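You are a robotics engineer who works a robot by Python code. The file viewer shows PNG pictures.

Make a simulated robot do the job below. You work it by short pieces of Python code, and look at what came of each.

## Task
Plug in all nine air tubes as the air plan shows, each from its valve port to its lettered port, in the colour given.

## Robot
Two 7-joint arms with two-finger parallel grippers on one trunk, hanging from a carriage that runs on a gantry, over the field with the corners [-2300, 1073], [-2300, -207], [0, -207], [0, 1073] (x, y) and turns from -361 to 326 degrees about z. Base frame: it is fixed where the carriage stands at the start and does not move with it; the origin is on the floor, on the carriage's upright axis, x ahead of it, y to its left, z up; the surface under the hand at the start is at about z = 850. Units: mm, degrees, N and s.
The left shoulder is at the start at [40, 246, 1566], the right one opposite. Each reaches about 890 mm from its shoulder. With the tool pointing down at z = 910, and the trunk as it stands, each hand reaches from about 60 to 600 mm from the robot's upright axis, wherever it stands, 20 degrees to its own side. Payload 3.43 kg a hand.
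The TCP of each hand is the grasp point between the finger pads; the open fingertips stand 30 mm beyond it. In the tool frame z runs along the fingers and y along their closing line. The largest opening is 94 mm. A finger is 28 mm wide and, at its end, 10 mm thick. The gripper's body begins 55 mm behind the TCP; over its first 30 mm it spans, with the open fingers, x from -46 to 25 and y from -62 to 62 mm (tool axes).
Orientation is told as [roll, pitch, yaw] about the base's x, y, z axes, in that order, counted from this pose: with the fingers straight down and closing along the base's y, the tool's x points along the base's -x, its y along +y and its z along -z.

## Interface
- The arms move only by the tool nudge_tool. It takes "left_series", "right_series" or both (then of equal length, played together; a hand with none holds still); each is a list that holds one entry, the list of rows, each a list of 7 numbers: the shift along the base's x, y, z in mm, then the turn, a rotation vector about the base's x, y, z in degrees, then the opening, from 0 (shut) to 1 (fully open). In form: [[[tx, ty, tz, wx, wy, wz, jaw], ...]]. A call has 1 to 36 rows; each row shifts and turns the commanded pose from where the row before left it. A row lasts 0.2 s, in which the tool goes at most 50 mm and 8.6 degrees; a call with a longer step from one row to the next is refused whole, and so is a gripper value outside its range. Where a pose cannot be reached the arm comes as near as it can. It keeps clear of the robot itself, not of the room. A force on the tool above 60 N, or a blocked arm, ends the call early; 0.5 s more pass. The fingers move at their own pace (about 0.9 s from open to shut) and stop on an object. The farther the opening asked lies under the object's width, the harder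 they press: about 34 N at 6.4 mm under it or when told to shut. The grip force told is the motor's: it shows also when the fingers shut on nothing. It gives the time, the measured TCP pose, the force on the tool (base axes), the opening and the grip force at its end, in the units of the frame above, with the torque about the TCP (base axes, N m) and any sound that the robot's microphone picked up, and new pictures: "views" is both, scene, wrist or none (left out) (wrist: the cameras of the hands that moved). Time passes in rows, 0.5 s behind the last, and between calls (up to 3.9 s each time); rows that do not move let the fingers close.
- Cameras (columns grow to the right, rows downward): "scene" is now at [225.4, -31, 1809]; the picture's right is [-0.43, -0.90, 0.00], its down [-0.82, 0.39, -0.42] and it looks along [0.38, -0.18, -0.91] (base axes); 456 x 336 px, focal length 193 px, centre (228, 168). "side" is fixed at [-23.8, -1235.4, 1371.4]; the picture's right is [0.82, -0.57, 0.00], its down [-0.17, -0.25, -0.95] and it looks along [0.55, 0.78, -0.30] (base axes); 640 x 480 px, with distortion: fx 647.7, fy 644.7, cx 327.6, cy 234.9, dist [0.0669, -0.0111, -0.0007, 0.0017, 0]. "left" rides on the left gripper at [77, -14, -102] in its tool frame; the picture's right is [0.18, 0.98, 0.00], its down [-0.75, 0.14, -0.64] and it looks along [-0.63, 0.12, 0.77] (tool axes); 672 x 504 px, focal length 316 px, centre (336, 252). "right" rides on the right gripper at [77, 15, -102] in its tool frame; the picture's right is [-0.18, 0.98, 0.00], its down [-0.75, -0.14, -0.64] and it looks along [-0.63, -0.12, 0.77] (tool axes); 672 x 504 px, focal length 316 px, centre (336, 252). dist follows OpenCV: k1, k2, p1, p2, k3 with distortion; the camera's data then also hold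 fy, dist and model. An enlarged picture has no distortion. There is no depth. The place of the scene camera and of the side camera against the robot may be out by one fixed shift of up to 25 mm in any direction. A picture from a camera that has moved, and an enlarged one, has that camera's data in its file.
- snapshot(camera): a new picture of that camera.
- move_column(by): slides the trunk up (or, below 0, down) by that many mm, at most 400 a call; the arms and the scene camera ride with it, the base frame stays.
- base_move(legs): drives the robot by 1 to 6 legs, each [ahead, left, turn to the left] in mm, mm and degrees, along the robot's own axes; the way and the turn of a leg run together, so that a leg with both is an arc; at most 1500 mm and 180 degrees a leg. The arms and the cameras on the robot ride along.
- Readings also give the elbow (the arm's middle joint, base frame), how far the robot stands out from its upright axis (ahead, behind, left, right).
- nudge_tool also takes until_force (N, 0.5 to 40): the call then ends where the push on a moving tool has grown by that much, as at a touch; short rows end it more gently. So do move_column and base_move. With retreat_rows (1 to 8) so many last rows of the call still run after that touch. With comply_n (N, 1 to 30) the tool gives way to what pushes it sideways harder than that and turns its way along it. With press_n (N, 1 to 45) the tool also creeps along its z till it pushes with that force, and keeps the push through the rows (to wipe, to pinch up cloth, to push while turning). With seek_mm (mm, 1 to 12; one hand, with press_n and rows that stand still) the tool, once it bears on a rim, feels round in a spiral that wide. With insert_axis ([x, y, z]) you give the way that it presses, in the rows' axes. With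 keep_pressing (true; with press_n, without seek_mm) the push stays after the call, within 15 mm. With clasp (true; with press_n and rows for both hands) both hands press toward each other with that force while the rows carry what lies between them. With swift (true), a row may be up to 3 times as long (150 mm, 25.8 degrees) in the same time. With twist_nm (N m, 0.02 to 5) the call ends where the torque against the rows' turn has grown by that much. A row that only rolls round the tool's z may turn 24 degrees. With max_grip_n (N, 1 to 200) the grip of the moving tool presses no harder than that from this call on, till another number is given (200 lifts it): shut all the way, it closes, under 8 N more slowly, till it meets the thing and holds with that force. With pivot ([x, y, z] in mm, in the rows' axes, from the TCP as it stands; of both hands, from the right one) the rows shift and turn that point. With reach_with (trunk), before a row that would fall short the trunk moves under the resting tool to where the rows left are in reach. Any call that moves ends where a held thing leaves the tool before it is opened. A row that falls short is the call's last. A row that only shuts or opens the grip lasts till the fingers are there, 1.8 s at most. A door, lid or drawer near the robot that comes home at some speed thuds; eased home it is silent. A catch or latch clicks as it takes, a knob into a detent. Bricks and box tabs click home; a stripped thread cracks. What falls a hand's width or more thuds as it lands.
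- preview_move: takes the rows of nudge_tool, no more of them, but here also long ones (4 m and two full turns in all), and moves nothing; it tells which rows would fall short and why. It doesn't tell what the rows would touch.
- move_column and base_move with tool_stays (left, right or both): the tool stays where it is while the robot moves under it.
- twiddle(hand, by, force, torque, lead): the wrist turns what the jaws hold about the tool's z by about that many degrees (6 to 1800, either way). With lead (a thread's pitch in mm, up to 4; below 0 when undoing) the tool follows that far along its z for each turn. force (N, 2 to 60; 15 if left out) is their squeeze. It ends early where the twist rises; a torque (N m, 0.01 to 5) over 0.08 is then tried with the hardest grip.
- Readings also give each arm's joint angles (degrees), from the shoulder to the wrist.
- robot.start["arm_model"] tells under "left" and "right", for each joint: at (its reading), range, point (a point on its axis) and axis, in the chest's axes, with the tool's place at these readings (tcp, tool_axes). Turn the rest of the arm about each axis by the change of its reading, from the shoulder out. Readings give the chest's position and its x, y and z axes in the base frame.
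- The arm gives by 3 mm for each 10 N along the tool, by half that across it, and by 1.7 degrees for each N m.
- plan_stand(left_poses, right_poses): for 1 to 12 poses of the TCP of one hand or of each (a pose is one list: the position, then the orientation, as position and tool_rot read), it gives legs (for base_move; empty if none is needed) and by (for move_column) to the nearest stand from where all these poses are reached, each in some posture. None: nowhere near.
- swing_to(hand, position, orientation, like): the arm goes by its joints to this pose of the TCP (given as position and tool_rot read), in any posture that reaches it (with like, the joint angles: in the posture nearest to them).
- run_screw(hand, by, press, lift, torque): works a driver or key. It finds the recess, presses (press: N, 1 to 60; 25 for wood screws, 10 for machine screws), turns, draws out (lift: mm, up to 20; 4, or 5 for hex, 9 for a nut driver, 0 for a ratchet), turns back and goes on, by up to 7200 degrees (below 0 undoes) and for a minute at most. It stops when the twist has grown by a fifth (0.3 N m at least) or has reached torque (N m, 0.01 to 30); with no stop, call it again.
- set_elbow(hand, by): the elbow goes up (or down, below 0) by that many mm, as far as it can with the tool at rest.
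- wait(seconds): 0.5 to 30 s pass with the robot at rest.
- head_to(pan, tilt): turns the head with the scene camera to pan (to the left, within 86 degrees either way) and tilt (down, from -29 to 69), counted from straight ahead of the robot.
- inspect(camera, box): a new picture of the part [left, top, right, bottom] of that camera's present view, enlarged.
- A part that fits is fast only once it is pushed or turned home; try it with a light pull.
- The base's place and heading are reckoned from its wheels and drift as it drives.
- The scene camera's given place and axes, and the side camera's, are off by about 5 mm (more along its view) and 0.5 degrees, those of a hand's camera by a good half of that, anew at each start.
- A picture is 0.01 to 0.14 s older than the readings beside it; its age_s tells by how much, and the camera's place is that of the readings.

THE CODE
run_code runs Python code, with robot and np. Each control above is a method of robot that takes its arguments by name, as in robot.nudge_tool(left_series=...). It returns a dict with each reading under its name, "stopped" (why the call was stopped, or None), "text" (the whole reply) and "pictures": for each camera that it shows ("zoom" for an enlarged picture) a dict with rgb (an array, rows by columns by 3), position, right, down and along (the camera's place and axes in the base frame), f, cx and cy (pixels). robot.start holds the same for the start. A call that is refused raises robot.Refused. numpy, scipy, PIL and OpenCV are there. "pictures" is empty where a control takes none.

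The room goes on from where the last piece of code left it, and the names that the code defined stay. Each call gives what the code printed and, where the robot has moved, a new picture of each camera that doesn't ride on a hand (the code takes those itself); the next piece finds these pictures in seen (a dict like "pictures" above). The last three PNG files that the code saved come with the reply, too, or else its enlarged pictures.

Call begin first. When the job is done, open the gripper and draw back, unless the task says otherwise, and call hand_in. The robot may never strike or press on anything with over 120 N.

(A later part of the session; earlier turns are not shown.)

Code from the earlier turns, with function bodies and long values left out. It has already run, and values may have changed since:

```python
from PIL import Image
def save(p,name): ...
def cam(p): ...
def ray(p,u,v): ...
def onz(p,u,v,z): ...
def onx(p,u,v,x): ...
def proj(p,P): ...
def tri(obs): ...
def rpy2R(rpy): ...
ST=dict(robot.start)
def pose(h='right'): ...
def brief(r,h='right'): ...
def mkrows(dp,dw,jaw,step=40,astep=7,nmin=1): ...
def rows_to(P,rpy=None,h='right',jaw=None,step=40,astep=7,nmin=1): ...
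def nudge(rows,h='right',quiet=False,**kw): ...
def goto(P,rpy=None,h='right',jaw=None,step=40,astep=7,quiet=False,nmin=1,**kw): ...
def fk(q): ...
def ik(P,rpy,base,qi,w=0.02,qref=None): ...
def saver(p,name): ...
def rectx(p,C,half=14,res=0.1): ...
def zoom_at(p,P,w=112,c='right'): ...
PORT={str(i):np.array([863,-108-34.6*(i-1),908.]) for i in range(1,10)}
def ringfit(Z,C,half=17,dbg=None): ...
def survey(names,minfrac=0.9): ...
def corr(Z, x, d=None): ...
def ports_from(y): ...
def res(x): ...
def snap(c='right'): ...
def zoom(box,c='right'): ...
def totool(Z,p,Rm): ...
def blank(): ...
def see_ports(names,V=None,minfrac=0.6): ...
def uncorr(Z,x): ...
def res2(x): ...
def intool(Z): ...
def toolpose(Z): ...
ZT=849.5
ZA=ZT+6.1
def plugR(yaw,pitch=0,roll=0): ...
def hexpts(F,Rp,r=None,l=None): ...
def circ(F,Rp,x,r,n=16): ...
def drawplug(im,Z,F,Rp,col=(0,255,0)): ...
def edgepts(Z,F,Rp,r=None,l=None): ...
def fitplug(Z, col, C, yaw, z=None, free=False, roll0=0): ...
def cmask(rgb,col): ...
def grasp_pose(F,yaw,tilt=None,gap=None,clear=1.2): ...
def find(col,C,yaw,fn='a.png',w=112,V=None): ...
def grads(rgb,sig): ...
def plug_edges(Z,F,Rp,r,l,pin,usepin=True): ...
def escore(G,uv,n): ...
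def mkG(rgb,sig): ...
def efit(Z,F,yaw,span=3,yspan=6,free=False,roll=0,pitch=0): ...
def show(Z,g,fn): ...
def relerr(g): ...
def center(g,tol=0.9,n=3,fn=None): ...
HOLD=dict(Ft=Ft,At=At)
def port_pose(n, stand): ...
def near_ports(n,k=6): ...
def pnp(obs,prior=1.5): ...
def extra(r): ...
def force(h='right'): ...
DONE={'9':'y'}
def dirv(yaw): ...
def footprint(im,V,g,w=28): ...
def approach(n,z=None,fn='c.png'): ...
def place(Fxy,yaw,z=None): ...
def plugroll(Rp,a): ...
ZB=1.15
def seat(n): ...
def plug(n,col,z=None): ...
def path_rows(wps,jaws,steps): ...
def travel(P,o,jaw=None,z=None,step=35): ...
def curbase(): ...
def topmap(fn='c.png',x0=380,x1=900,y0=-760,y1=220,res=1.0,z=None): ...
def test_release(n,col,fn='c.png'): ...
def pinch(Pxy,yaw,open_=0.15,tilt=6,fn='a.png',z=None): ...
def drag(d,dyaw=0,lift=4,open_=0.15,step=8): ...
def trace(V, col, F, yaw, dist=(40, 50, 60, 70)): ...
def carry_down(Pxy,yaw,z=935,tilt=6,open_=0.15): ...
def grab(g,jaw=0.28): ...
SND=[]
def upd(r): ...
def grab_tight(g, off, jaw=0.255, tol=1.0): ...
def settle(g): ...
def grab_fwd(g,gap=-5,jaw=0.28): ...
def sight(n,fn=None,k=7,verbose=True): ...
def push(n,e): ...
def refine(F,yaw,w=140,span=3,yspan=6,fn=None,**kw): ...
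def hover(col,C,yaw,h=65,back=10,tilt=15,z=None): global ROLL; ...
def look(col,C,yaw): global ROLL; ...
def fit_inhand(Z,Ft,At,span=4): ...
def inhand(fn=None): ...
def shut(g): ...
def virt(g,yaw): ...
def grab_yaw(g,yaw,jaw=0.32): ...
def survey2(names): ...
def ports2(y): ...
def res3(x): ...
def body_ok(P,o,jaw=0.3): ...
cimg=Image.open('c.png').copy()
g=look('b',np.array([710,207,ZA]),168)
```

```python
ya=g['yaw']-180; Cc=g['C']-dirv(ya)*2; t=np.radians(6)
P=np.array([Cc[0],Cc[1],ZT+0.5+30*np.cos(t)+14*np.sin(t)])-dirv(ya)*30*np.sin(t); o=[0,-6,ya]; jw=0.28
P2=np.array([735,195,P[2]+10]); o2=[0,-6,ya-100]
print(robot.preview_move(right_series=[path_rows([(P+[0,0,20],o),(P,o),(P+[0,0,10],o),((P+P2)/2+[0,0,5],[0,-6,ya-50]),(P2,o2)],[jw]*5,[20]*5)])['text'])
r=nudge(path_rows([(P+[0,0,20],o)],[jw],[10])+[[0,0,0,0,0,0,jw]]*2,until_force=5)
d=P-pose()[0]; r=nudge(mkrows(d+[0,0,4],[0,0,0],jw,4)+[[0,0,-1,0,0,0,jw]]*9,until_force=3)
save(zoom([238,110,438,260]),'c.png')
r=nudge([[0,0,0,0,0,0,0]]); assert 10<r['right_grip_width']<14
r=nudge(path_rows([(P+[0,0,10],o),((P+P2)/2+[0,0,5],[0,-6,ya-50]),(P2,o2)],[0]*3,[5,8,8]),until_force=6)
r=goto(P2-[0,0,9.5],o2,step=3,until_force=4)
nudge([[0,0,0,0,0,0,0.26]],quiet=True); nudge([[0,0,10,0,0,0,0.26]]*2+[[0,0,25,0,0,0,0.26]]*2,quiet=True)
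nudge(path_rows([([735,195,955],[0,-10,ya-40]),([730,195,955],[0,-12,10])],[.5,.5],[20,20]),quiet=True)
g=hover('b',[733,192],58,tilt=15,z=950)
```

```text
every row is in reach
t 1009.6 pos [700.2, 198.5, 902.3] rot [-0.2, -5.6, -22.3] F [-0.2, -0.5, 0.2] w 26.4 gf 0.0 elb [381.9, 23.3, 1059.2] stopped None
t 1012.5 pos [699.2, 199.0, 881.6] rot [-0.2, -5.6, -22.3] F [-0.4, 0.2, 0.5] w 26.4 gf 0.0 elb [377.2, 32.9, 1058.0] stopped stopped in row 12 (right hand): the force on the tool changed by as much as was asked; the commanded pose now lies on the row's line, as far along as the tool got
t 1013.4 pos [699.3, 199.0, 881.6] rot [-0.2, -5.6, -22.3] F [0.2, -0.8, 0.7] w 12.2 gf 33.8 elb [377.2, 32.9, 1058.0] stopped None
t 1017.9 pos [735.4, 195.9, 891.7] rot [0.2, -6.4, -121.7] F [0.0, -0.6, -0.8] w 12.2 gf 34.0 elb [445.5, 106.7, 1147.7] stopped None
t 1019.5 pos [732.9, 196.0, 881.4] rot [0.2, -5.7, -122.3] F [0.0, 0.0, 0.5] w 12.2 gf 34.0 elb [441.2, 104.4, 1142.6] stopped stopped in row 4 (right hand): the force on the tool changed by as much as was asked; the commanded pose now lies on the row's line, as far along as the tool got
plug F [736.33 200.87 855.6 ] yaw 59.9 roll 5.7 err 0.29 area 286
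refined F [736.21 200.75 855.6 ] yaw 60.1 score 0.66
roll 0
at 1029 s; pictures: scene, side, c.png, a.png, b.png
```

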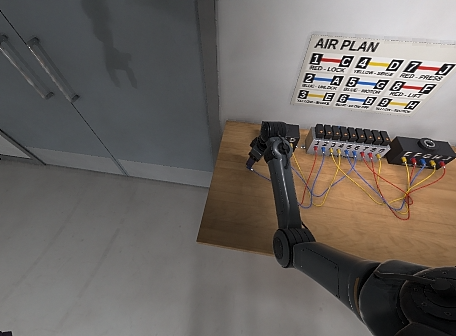

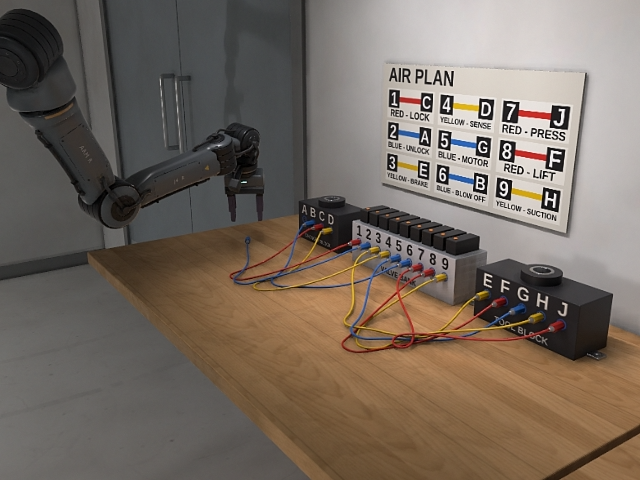

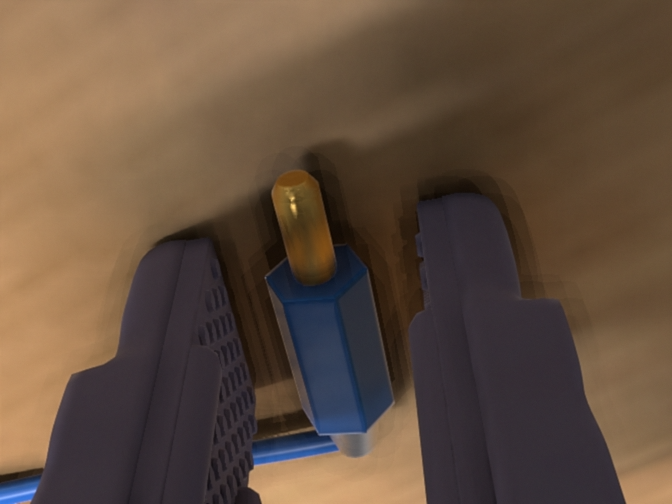

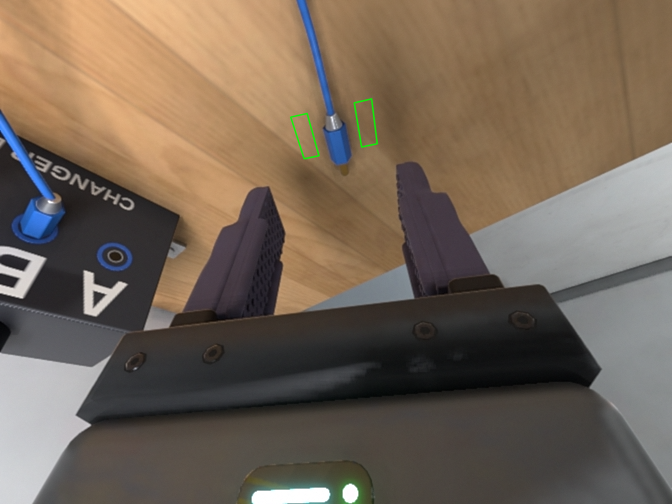

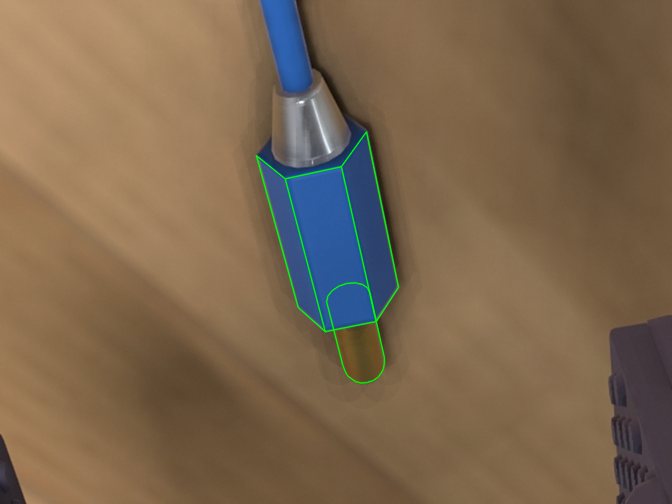

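```python
grab(g)
r=goto([780,150,930],[0,-8,0],step=10,astep=5,until_force=6)
plug('A','b',z=930)
```

```text
refined F [737.34 200.98 855.6 ] yaw 59.8 score 0.69
refined F [737.33 200.93 855.6 ] yaw 59.9 score 0.71
  touch [-0.3, -0.3, 0.2] off [-0.8   0.36 -0.14]
  shut [-0.4, -0.4, 2.0] low corner z 850.2
held: width 12.6 Ft [-17.52   0.    28.4 ] gap 3.3 fit [ 0.56 -0.12  0.21] 0.69 after lift [ 0.16 -0.19 -0.15] 0.64 []
t 1039.5 pos [781.5, 152.5, 930.5] rot [0.0, -7.7, 0.3] F [-0.4, 1.2, -0.1] w 12.6 gf 33.8 elb [421.3, 25.9, 1087.2] stopped None
  rings CD shift [ 0.2 -0.3  0. ] e 0.2 port-tip [ 6.2 -0.6 -0.5] pitch 0.1
  rings CD shift [-0.2 -1.1  1.2] e 0.1 port-tip [ 6.  -1.4  0.3] pitch 0.1
  aim [(6.0, -1.4, -0.8, 0), (2.3, -0.7, 0.7, 1), (-0.0, 0.4, 0.6, 0), (-1.7, -0.6, 0.8, 0), (-3.9, -0.0, -0.2, -1)]
   [(6.4, -1.0, 1.0, -3.0), (7.5, -4.0, 2.0, -0.0), (9.4, -8.0, 0.0, 4.0), (11.1, -10.0, -0.0, 1.0), (10.9, -13.0, 0.0, 4.0), (14.0, -9.0, 0.0, -0.0)] [(1055.7, 'heard: snap')]
  rings CD shift [ 0.4 -0.3  0.8] e 0.1 port-tip [-14.9   0.1   1. ] pitch -1.2
  seated with [-17.7  -1.1   2.6]
  rings CD shift [-0.  -0.9  1.6] e 0.1 port-tip [-14.7  -0.1   0.7] pitch 0.2
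  pull [ 5.3  0.4 -3.8]
released A [] None
at 1068 s; pictures: scene, side, a.png, b.png, c.png
```

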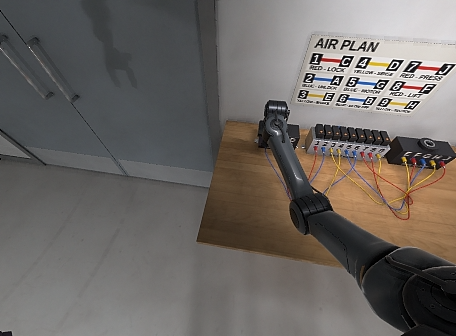

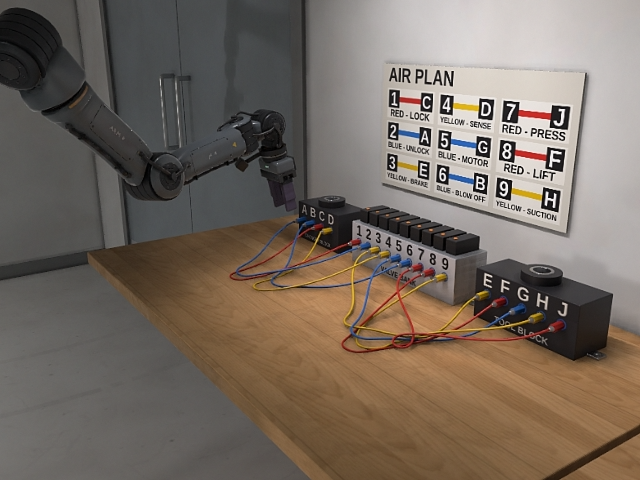

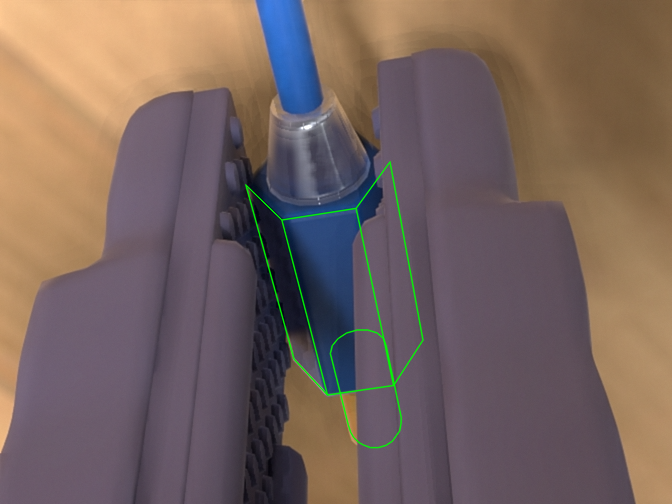

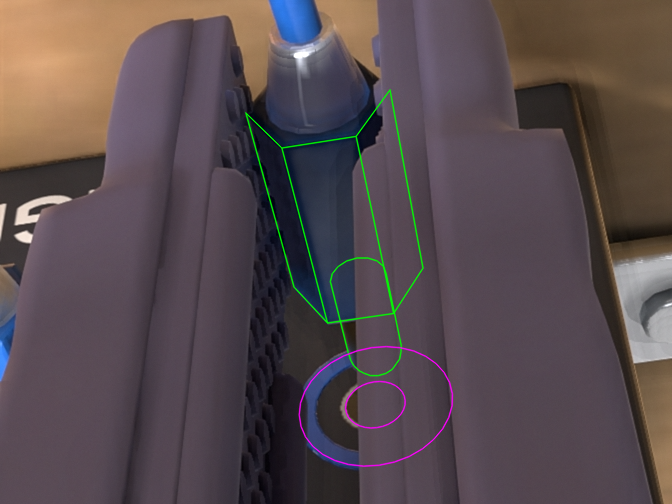

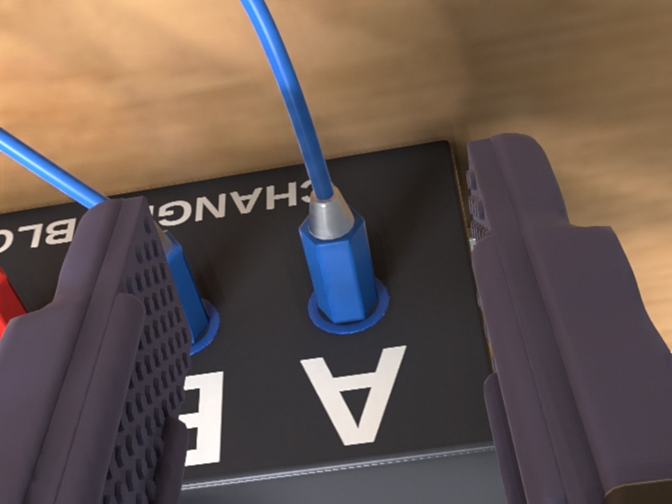

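```python
travel([800,-260,985],[0,-15,0],jaw=1.0,z=1000); force()
V=snap(); out={}
ob=see_ports('134789',V,0.4); ob={m:o for m,o in ob.items() if abs(o[2][2]-8.1)<0.35}; d,e=pnp(ob); print(list(ob),d,e)
tiles=[]
for n in '4567':
    F=PORT[n]+d; Z=zoom_at(V,F-[12,0,0],140); best=None
    for roll in (0,15,30,45):
        gg=efit(Z,F,0,span=2.3,yspan=0,roll=roll)
        if best is None or gg['score']>best[0]['score']: best=(gg,roll)
    print(n,'front - face',(best[0]['F']-F).round(1),'roll',best[1],'score %.2f'%best[0]['score'])
save(zoom_at(V,PORT['6']+[-12,10,0],240),'a.png')
save(zoom([345,225,465,300],'side'),'b.png')
a=np.asarray(zoom([285,195,355,248],'side')['rgb']); b=np.asarray(zoom([465,275,585,350],'side')['rgb'])
w=min(a.shape[1],b.shape[1]); Image.fromarray(np.vstack([a[:,:w],b[:,:w]]).astype(np.uint8)).save('c.png')
print(DONE); print(SND)
```

```text
['1', '4', '7'] [-0.69 -0.8   0.68] 0.10851686779712898
4 front - face [-0.5 -0.1  0. ] roll 0 score 0.60
5 front - face [-0.2 -0.1  0. ] roll 0 score 0.52
6 front - face [-1.1  0.   0. ] roll 0 score 0.52
7 front - face [-0.  -0.1  0. ] roll 0 score 0.58
{'9': 'y', '8': 'r', '3': 'y', 'E': 'y', '6': 'b', '5': 'b', 'F': 'r', 'G': 'b', 'H': 'y', '7': 'r', 'J': 'r', '4': 'y', 'D': 'y', '2': 'b', '1': 'r', 'C': 'r', 'B': 'b', 'A': 'b'}
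[(345.2, 'heard: snap'), (420.4, 'heard: snap'), (472.4, 'heard: snap'), (516.6, 'heard: snap'), (576.9, 'heard: snap'), (670.9, 'heard: snap'), (762.2, 'heard: snap'), (809.2, 'heard: snap'), (855.4, 'heard: snap'), (920.1, 'heard: snap'), (955.7, 'heard: snap'), (995.2, 'heard: snap'), (1055.7, 'heard: snap')]
at 1072 s; pictures: scene, side, a.png, b.png, c.png
```

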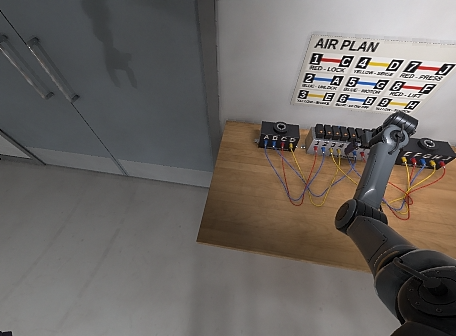

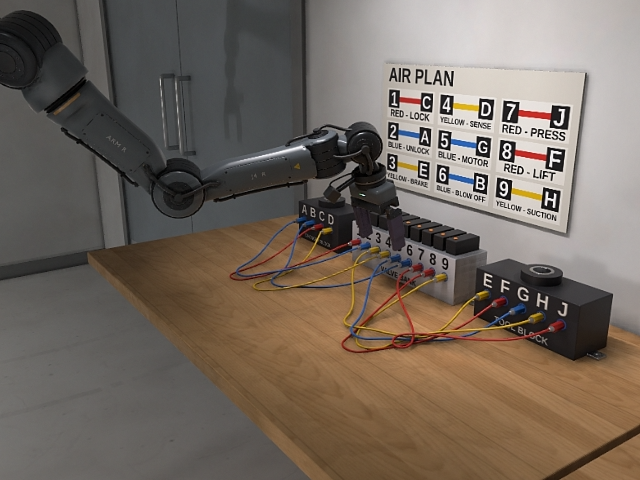

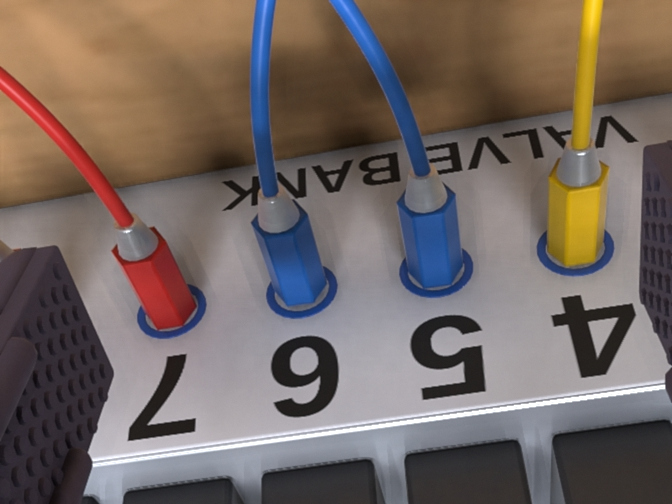

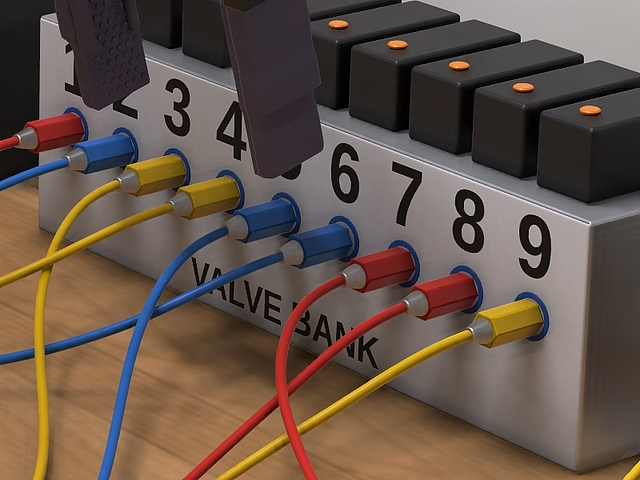

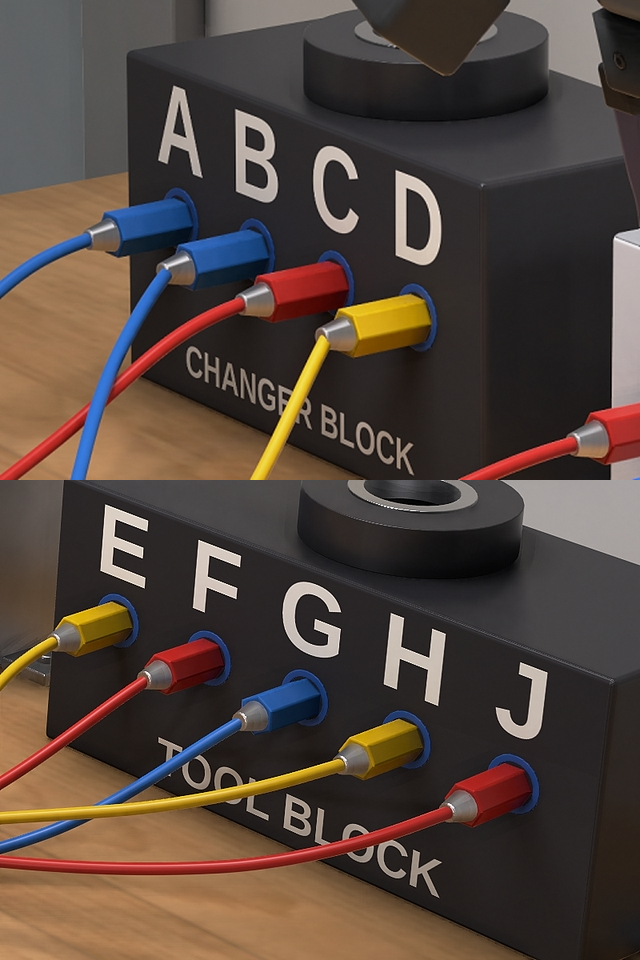

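```python
ROLL=0; t=np.radians(8)
HOLD.update(Ft=np.array([-19.0,0,28.3]),At=np.array([-np.cos(t),0,np.sin(t)]))
P,o=port_pose('6',-13.4); P[2]-=ZB; print(P,o); jw=0.235
nudge(path_rows([([825,P[1],985],[0,-12,0])],[jw],[15])+[[0,0,0,0,0,0,jw]]*3,quiet=True)
r=goto(P+[-6,0,24],o,step=8,until_force=4)
for i in range(3):
    e=sight('6'); d=e+np.array([13.4-4,0,0]); 
    if abs(d[1])<1.2: break
    nudge([[0,d[1]*.8,0,0,0,0,jw]],quiet=True)
d=e+np.array([13.4-1,0,-ZB]); print(d)
r=nudge(mkrows(d,[0,0,0],jw,2.5),until_force=4)
e=sight('6','a.png')
```

```text
[ 843.33 -280.79  928.91] [0, np.float64(-8.0), 0]
t 1075.0 pos [835.0, -281.8, 952.7] rot [-0.2, -8.3, 0.1] F [-0.2, -0.3, 0.3] w 21.9 gf 0.1 elb [474.8, -137.2, 1148.4] stopped None
  rings 4839 shift [-0.4 -1.1  0.9] e 0.1 port-tip [ -5.6  -0.7 -22.2] pitch 0.2
[  6.75  -0.72 -23.39]
t 1077.4 pos [844.8, -281.2, 928.3] rot [-0.2, -8.3, 0.1] F [-0.3, 0.4, 0.5] w 21.9 gf 0.1 elb [484.5, -144.7, 1169.3] stopped None
  rings 4839 shift [0.7 1.3 0.1] e 0.2 port-tip [-14.8  -0.4   1.8] pitch 0.1
at 1077 s; pictures: scene, side, a.png
```

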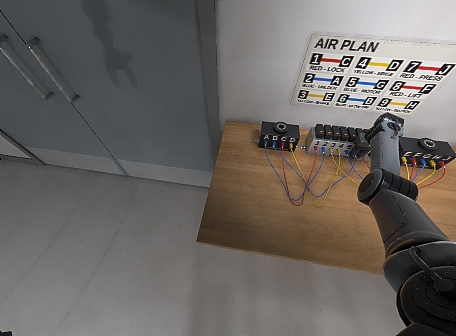

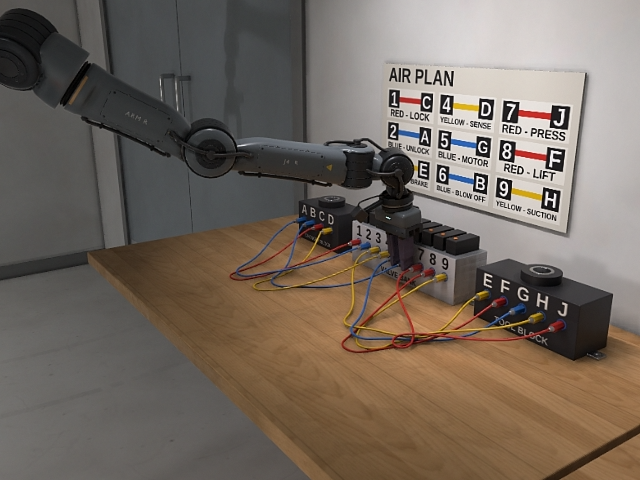

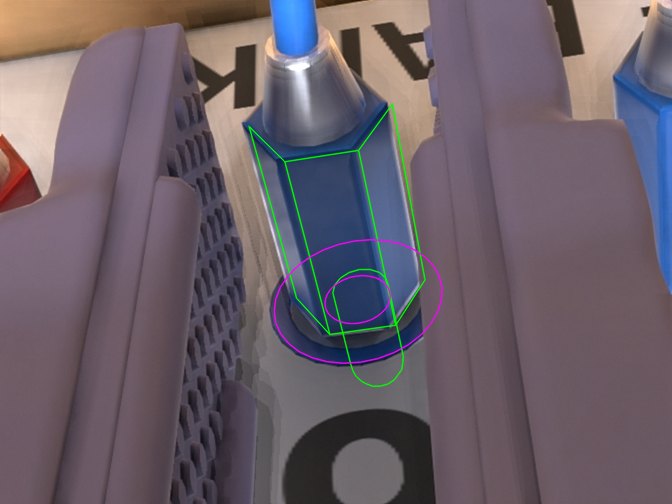

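```python
n0=len(SND)
r=nudge([[0,0,0,0,0,0,0]])
for i in range(10):
    F=force(); e=sight('6',verbose=False); print(F,e.round(2),SND[n0:])
    if F[0]<-19: break
    dy=np.clip(F[1]/8,-.6,.6) if abs(F[1])>1.2 else 0; dz=np.clip(F[2]/5,-.8,.8) if abs(F[2])>1.2 else 0
    nudge([[0.7,dy/2,dz/2,0,0,0,0]]*2,quiet=True)
test_release('6','b')
def depths(names,ref):
    force(); V=snap()
    ob=see_ports(ref,V,0.4); ob={m:o for m,o in ob.items() if abs(o[2][2]-8.1)<0.35}; d,e=pnp(ob); print(list(ob),d,e)
    for n in names:
        F=PORT[n]+d; Z=zoom_at(V,F-[12,0,0],140); best=None
        for roll in (0,15,30,45):
            gg=efit(Z,F,0,span=2.3,yspan=0,roll=roll)
            if best is None or gg['score']>best[0]['score']: best=(gg,roll)
        print(n,'front - face',(best[0]['F']-F).round(1),'roll',best[1],'score %.2f'%best[0]['score'])
    return V
travel([800,-260,985],[0,-15,0],jaw=1.0,z=985)
V=depths('4567','134789'); save(zoom_at(V,PORT['6']+[-12,10,0],240),'a.png')
```

```text
t 1078.4 pos [844.8, -281.5, 928.4] rot [-0.2, -8.3, 0.1] F [-0.5, 0.8, -0.2] w 12.6 gf 33.8 elb [484.5, -144.7, 1169.3] stopped None
[-2.1  0.2  0.2] [-14.81  -0.06   1.63] []
[-3.8 -0.3  0.6] [-14.82  -0.03   1.65] []
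[-3.7 -0.7  1. ] [-14.82  -0.02   1.65] []
[-9.1  0.2  4.9] [-15.46  -0.03   1.76] []
[-8.9  0.2  4.5] [-15.86   0.05   1.69] []
[-8.8 -0.5  2.4] [-15.83   0.03   1.77] []
[-14.4  -1.1   2.8] [-15.89   0.03   1.76] []
[-17.   -0.3   4.9] [-15.89   0.04   1.8 ] []
[-18.3  -1.4   1.8] [-15.89   0.05   1.92] []
[-18.5  -1.6   1.5] [-15.91   0.08   1.97] []
  rings 4839 shift [ 0.2 -0.9  0.2] e 0.1 port-tip [-16.    0.1   1.7] pitch -0.2
  pull [ 4.5 -1.3 -6.1]
released 6 [] None
['1', '4', '7'] [-0.97 -0.27 -0.4 ] 0.08242915501388898
4 front - face [-0.5 -0.1  0. ] roll 0 score 0.60
5 front - face [-0.3 -0.1  0. ] roll 0 score 0.52
6 front - face [-0.2 -0.   0. ] roll 0 score 0.53
7 front - face [-0.2  0.   0. ] roll 0 score 0.59
at 1098 s; pictures: scene, side, c.png, a.png
```

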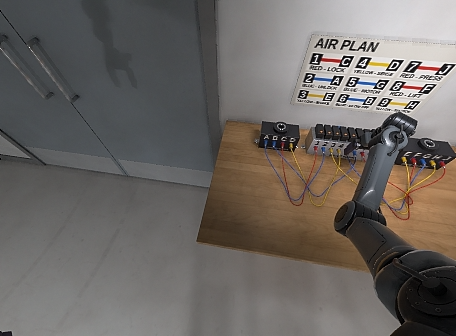

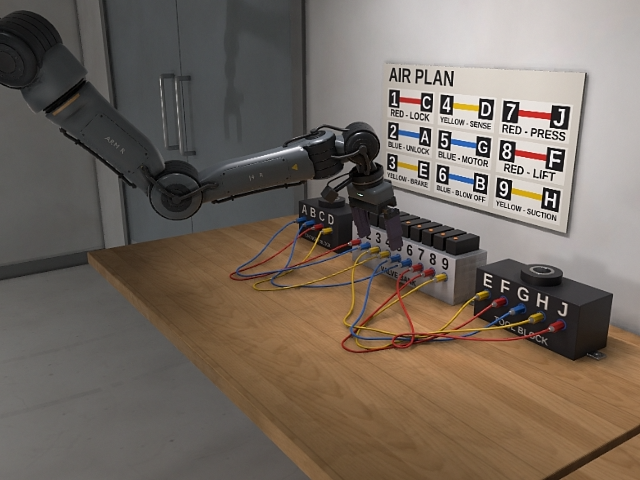

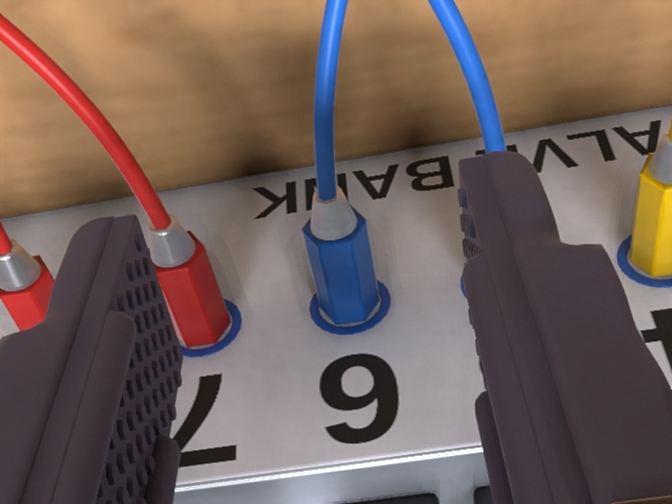

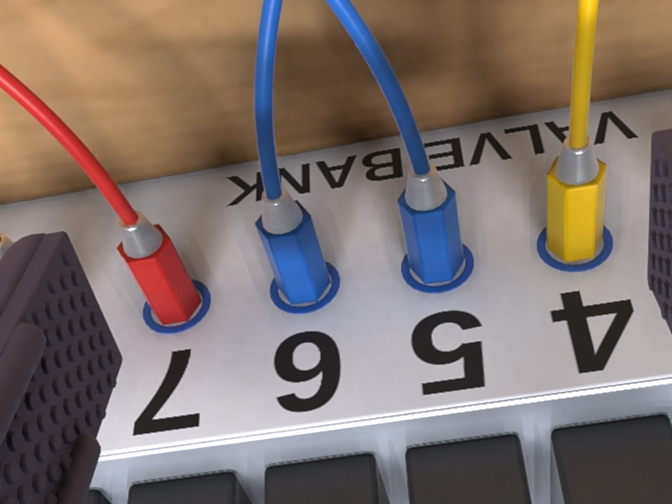

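```python
travel([800,-140,985],[0,-15,0],jaw=1.0,z=985); V=depths('123','1234D7C')
travel([800,60,985],[0,-15,0],jaw=1.0,z=985); V=depths('BCD','ABCD1'); 
travel([800,105,985],[0,-15,0],jaw=1.0,z=985); V=depths('ABC','ABCD1'); save(zoom_at(V,PORT['B']+[-12,10,0],240),'a.png')
travel([770,-40,1040],[0,-28,0],jaw=1.0,z=1000)
h=np.radians(ST['robot x, y, heading'][2])
r=upd(robot.base_move(legs=[[-280*np.sin(h)-1,-280*np.cos(h)+1,0]])); brief(r); print(r['robot x, y, heading'],extra(r))
travel([800,-365,985],[0,-15,0],jaw=1.0,z=985); V=depths('89','34789EF')
travel([800,-520,985],[0,-15,0],jaw=1.0,z=985); V=depths('EF','89EFHJ'); save(zoom_at(V,PORT['F']+[-12,0,0],240),'b.png')
travel([800,-615,985],[0,-15,0],jaw=1.0,z=985); V=depths('GHJ','9EFHJ'); save(zoom_at(V,PORT['H']+[-12,0,0],240),'c.png')
```

```text
['1', '3', '4', 'D', '7', 'C'] [0.19 1.01 0.33] 0.09083009055510154
1 front - face [-0.1  0.1  0. ] roll 0 score 0.58
2 front - face [-0.2  0.   0. ] roll 0 score 0.53
3 front - face [-0.2  0.   0. ] roll 0 score 0.60
['C', 'D', '1'] [-0.46  0.35 -0.71] 0.056970935212493745
B front - face [-0.6  0.   0. ] roll 0 score 0.55
C front - face [-0.4 -0.   0. ] roll 0 score 0.57
D front - face [-0.6  0.1  0. ] roll 0 score 0.68
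['C', '1'] [-0.12 -0.88  0.6 ] 0.26341117358674015
A front - face [ 0.1 -0.   0. ] roll 0 score 0.54
B front - face [-0.4 -0.   0. ] roll 0 score 0.58
C front - face [-0.4 -0.   0. ] roll 0 score 0.60
t 1108.3 pos [770.0, -316.2, 1039.6] rot [0.1, -27.5, 0.2] F [0.3, 0.1, -0.4] w 94.0 gf 0.0 elb [363.5, -333.0, 1039.5] stopped None
[-2.3, -199.1, 49.6] []
['3', '4', '7', '8', '9', 'F'] [ 1.31 -1.21  0.78] 0.5106497451990276
8 front - face [-0.4  0.1  0. ] roll 0 score 0.56
9 front - face [-0.4  0.1  0. ] roll 0 score 0.61
['8', '9', 'E', 'F', 'J'] [-1.49 -1.36  0.6 ] 0.38431269697564374
E front - face [0.  0.1 0. ] roll 0 score 0.63
F front - face [-0.2 -0.1  0. ] roll 0 score 0.54
['E', 'H', 'J'] [-0.8  -0.32  0.7 ] 0.3695094450105623
G front - face [-0.3  0.   0. ] roll 30 score 0.51
H front - face [ 0.1 -0.   0. ] roll 0 score 0.62
J front - face [-0.5  0.   0. ] roll 0 score 0.55
at 1114 s; pictures: scene, side, a.png, b.png, c.png
```

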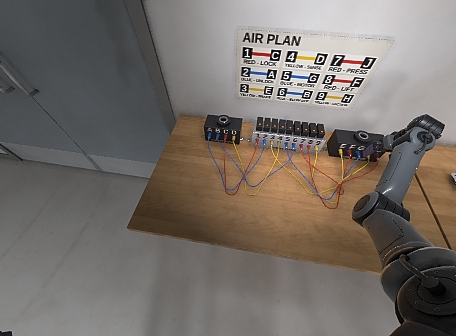

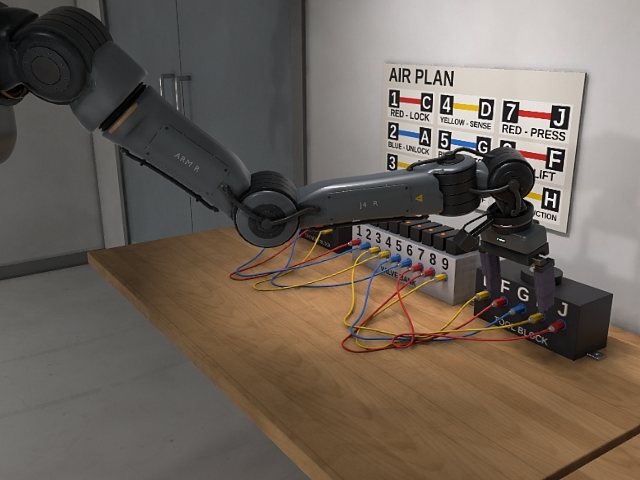

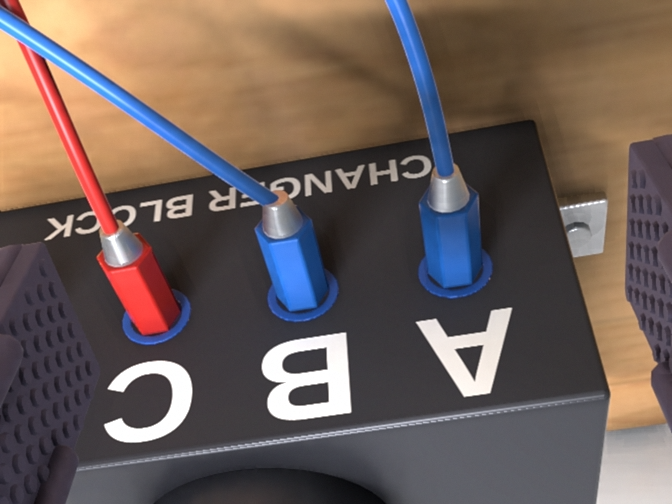

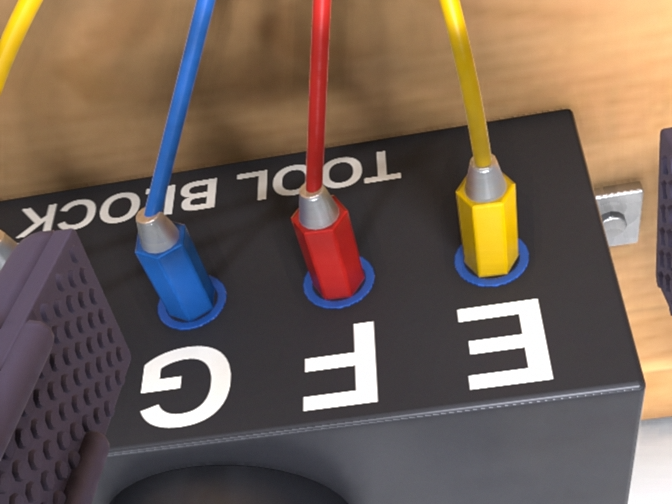

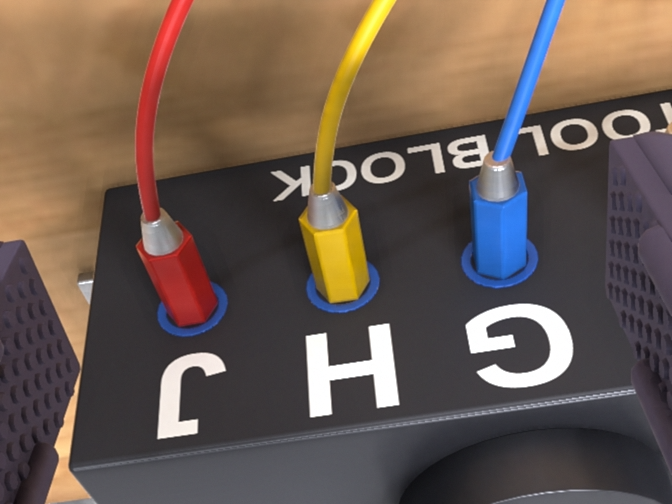

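```python
goto([770,-560,1030],[0,-25,0],jaw=1.0)
r=upd(robot.move_column(by=200)); brief(r)
rows=path_rows([([690,-520,1230],[0,-35,0])],[1.0],[30]); t=robot.preview_move(right_series=[rows])['text']; print(t)
if 'every row' in t: nudge(rows)
r=upd(robot.wait(seconds=3)); print(r['left_position'],r['left_grip_width'],r['right_position'],r['right_grip_width'],SND[-1])
save(zoom([210,180,620,400],'side'),'a.png'); topmap('b.png')
```

```text
t 1114.4 pos [772.4, -558.4, 1029.5] rot [-0.5, -24.5, 0.1] F [0.5, 0.2, -0.6] w 94.0 gf 0.1 elb [412.6, -370.8, 1072.2] stopped None
t 1117.4 pos [772.0, -559.2, 1230.0] rot [-0.2, -24.6, -0.2] F [0.9, -0.3, -0.2] w 94.0 gf 0.1 elb [412.4, -372.8, 1271.9] stopped None
every row is in reach
t 1118.6 pos [692.2, -519.9, 1231.4] rot [0.2, -35.2, 0.2] F [-0.8, -0.8, 0.2] w 94.0 gf 0.0 elb [361.7, -270.3, 1240.8] stopped None
[17.3, 415.4, 1265.3] 94.1 [692.2, -519.8, 1231.0] 94.0 (1055.7, 'heard: snap')
at 1122 s; pictures: scene, side, a.png, b.png
```

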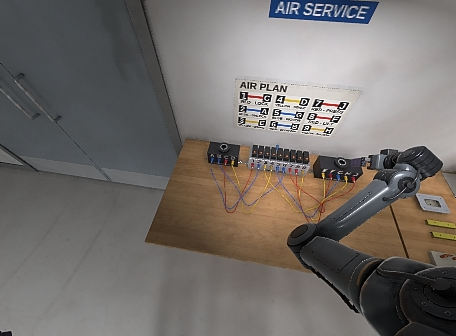

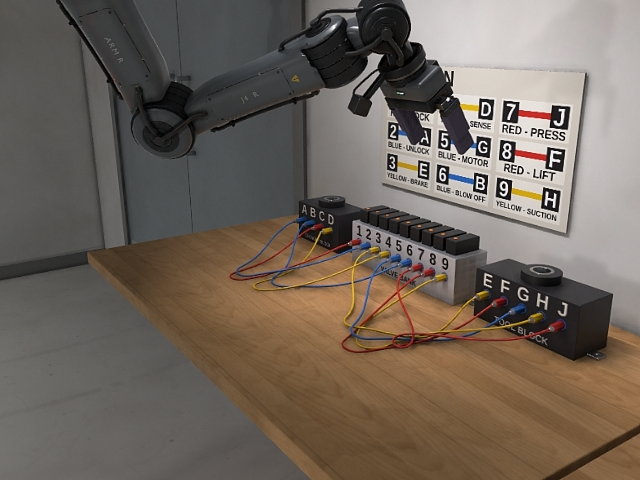

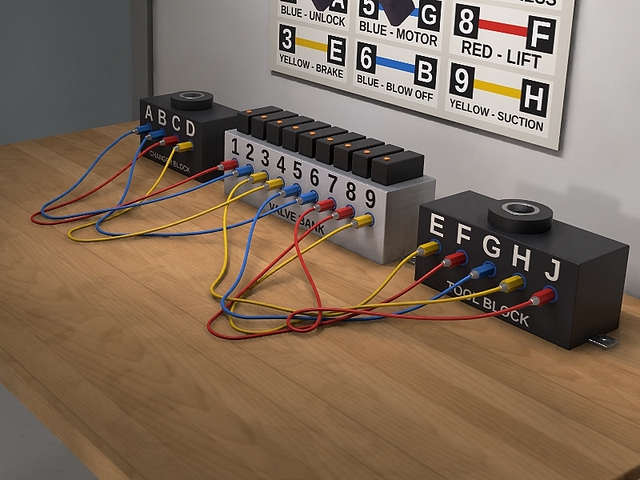

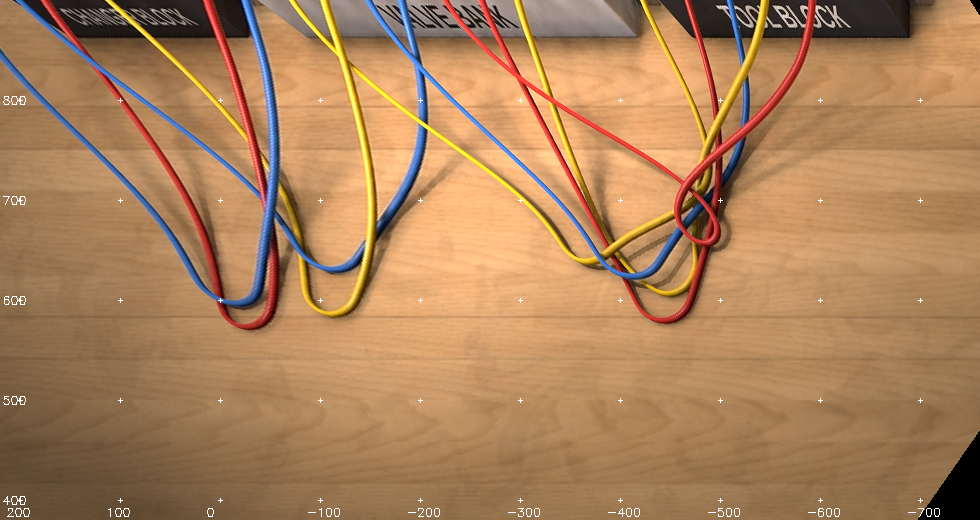

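Request:
hand_in()

```text
Handed in.
```

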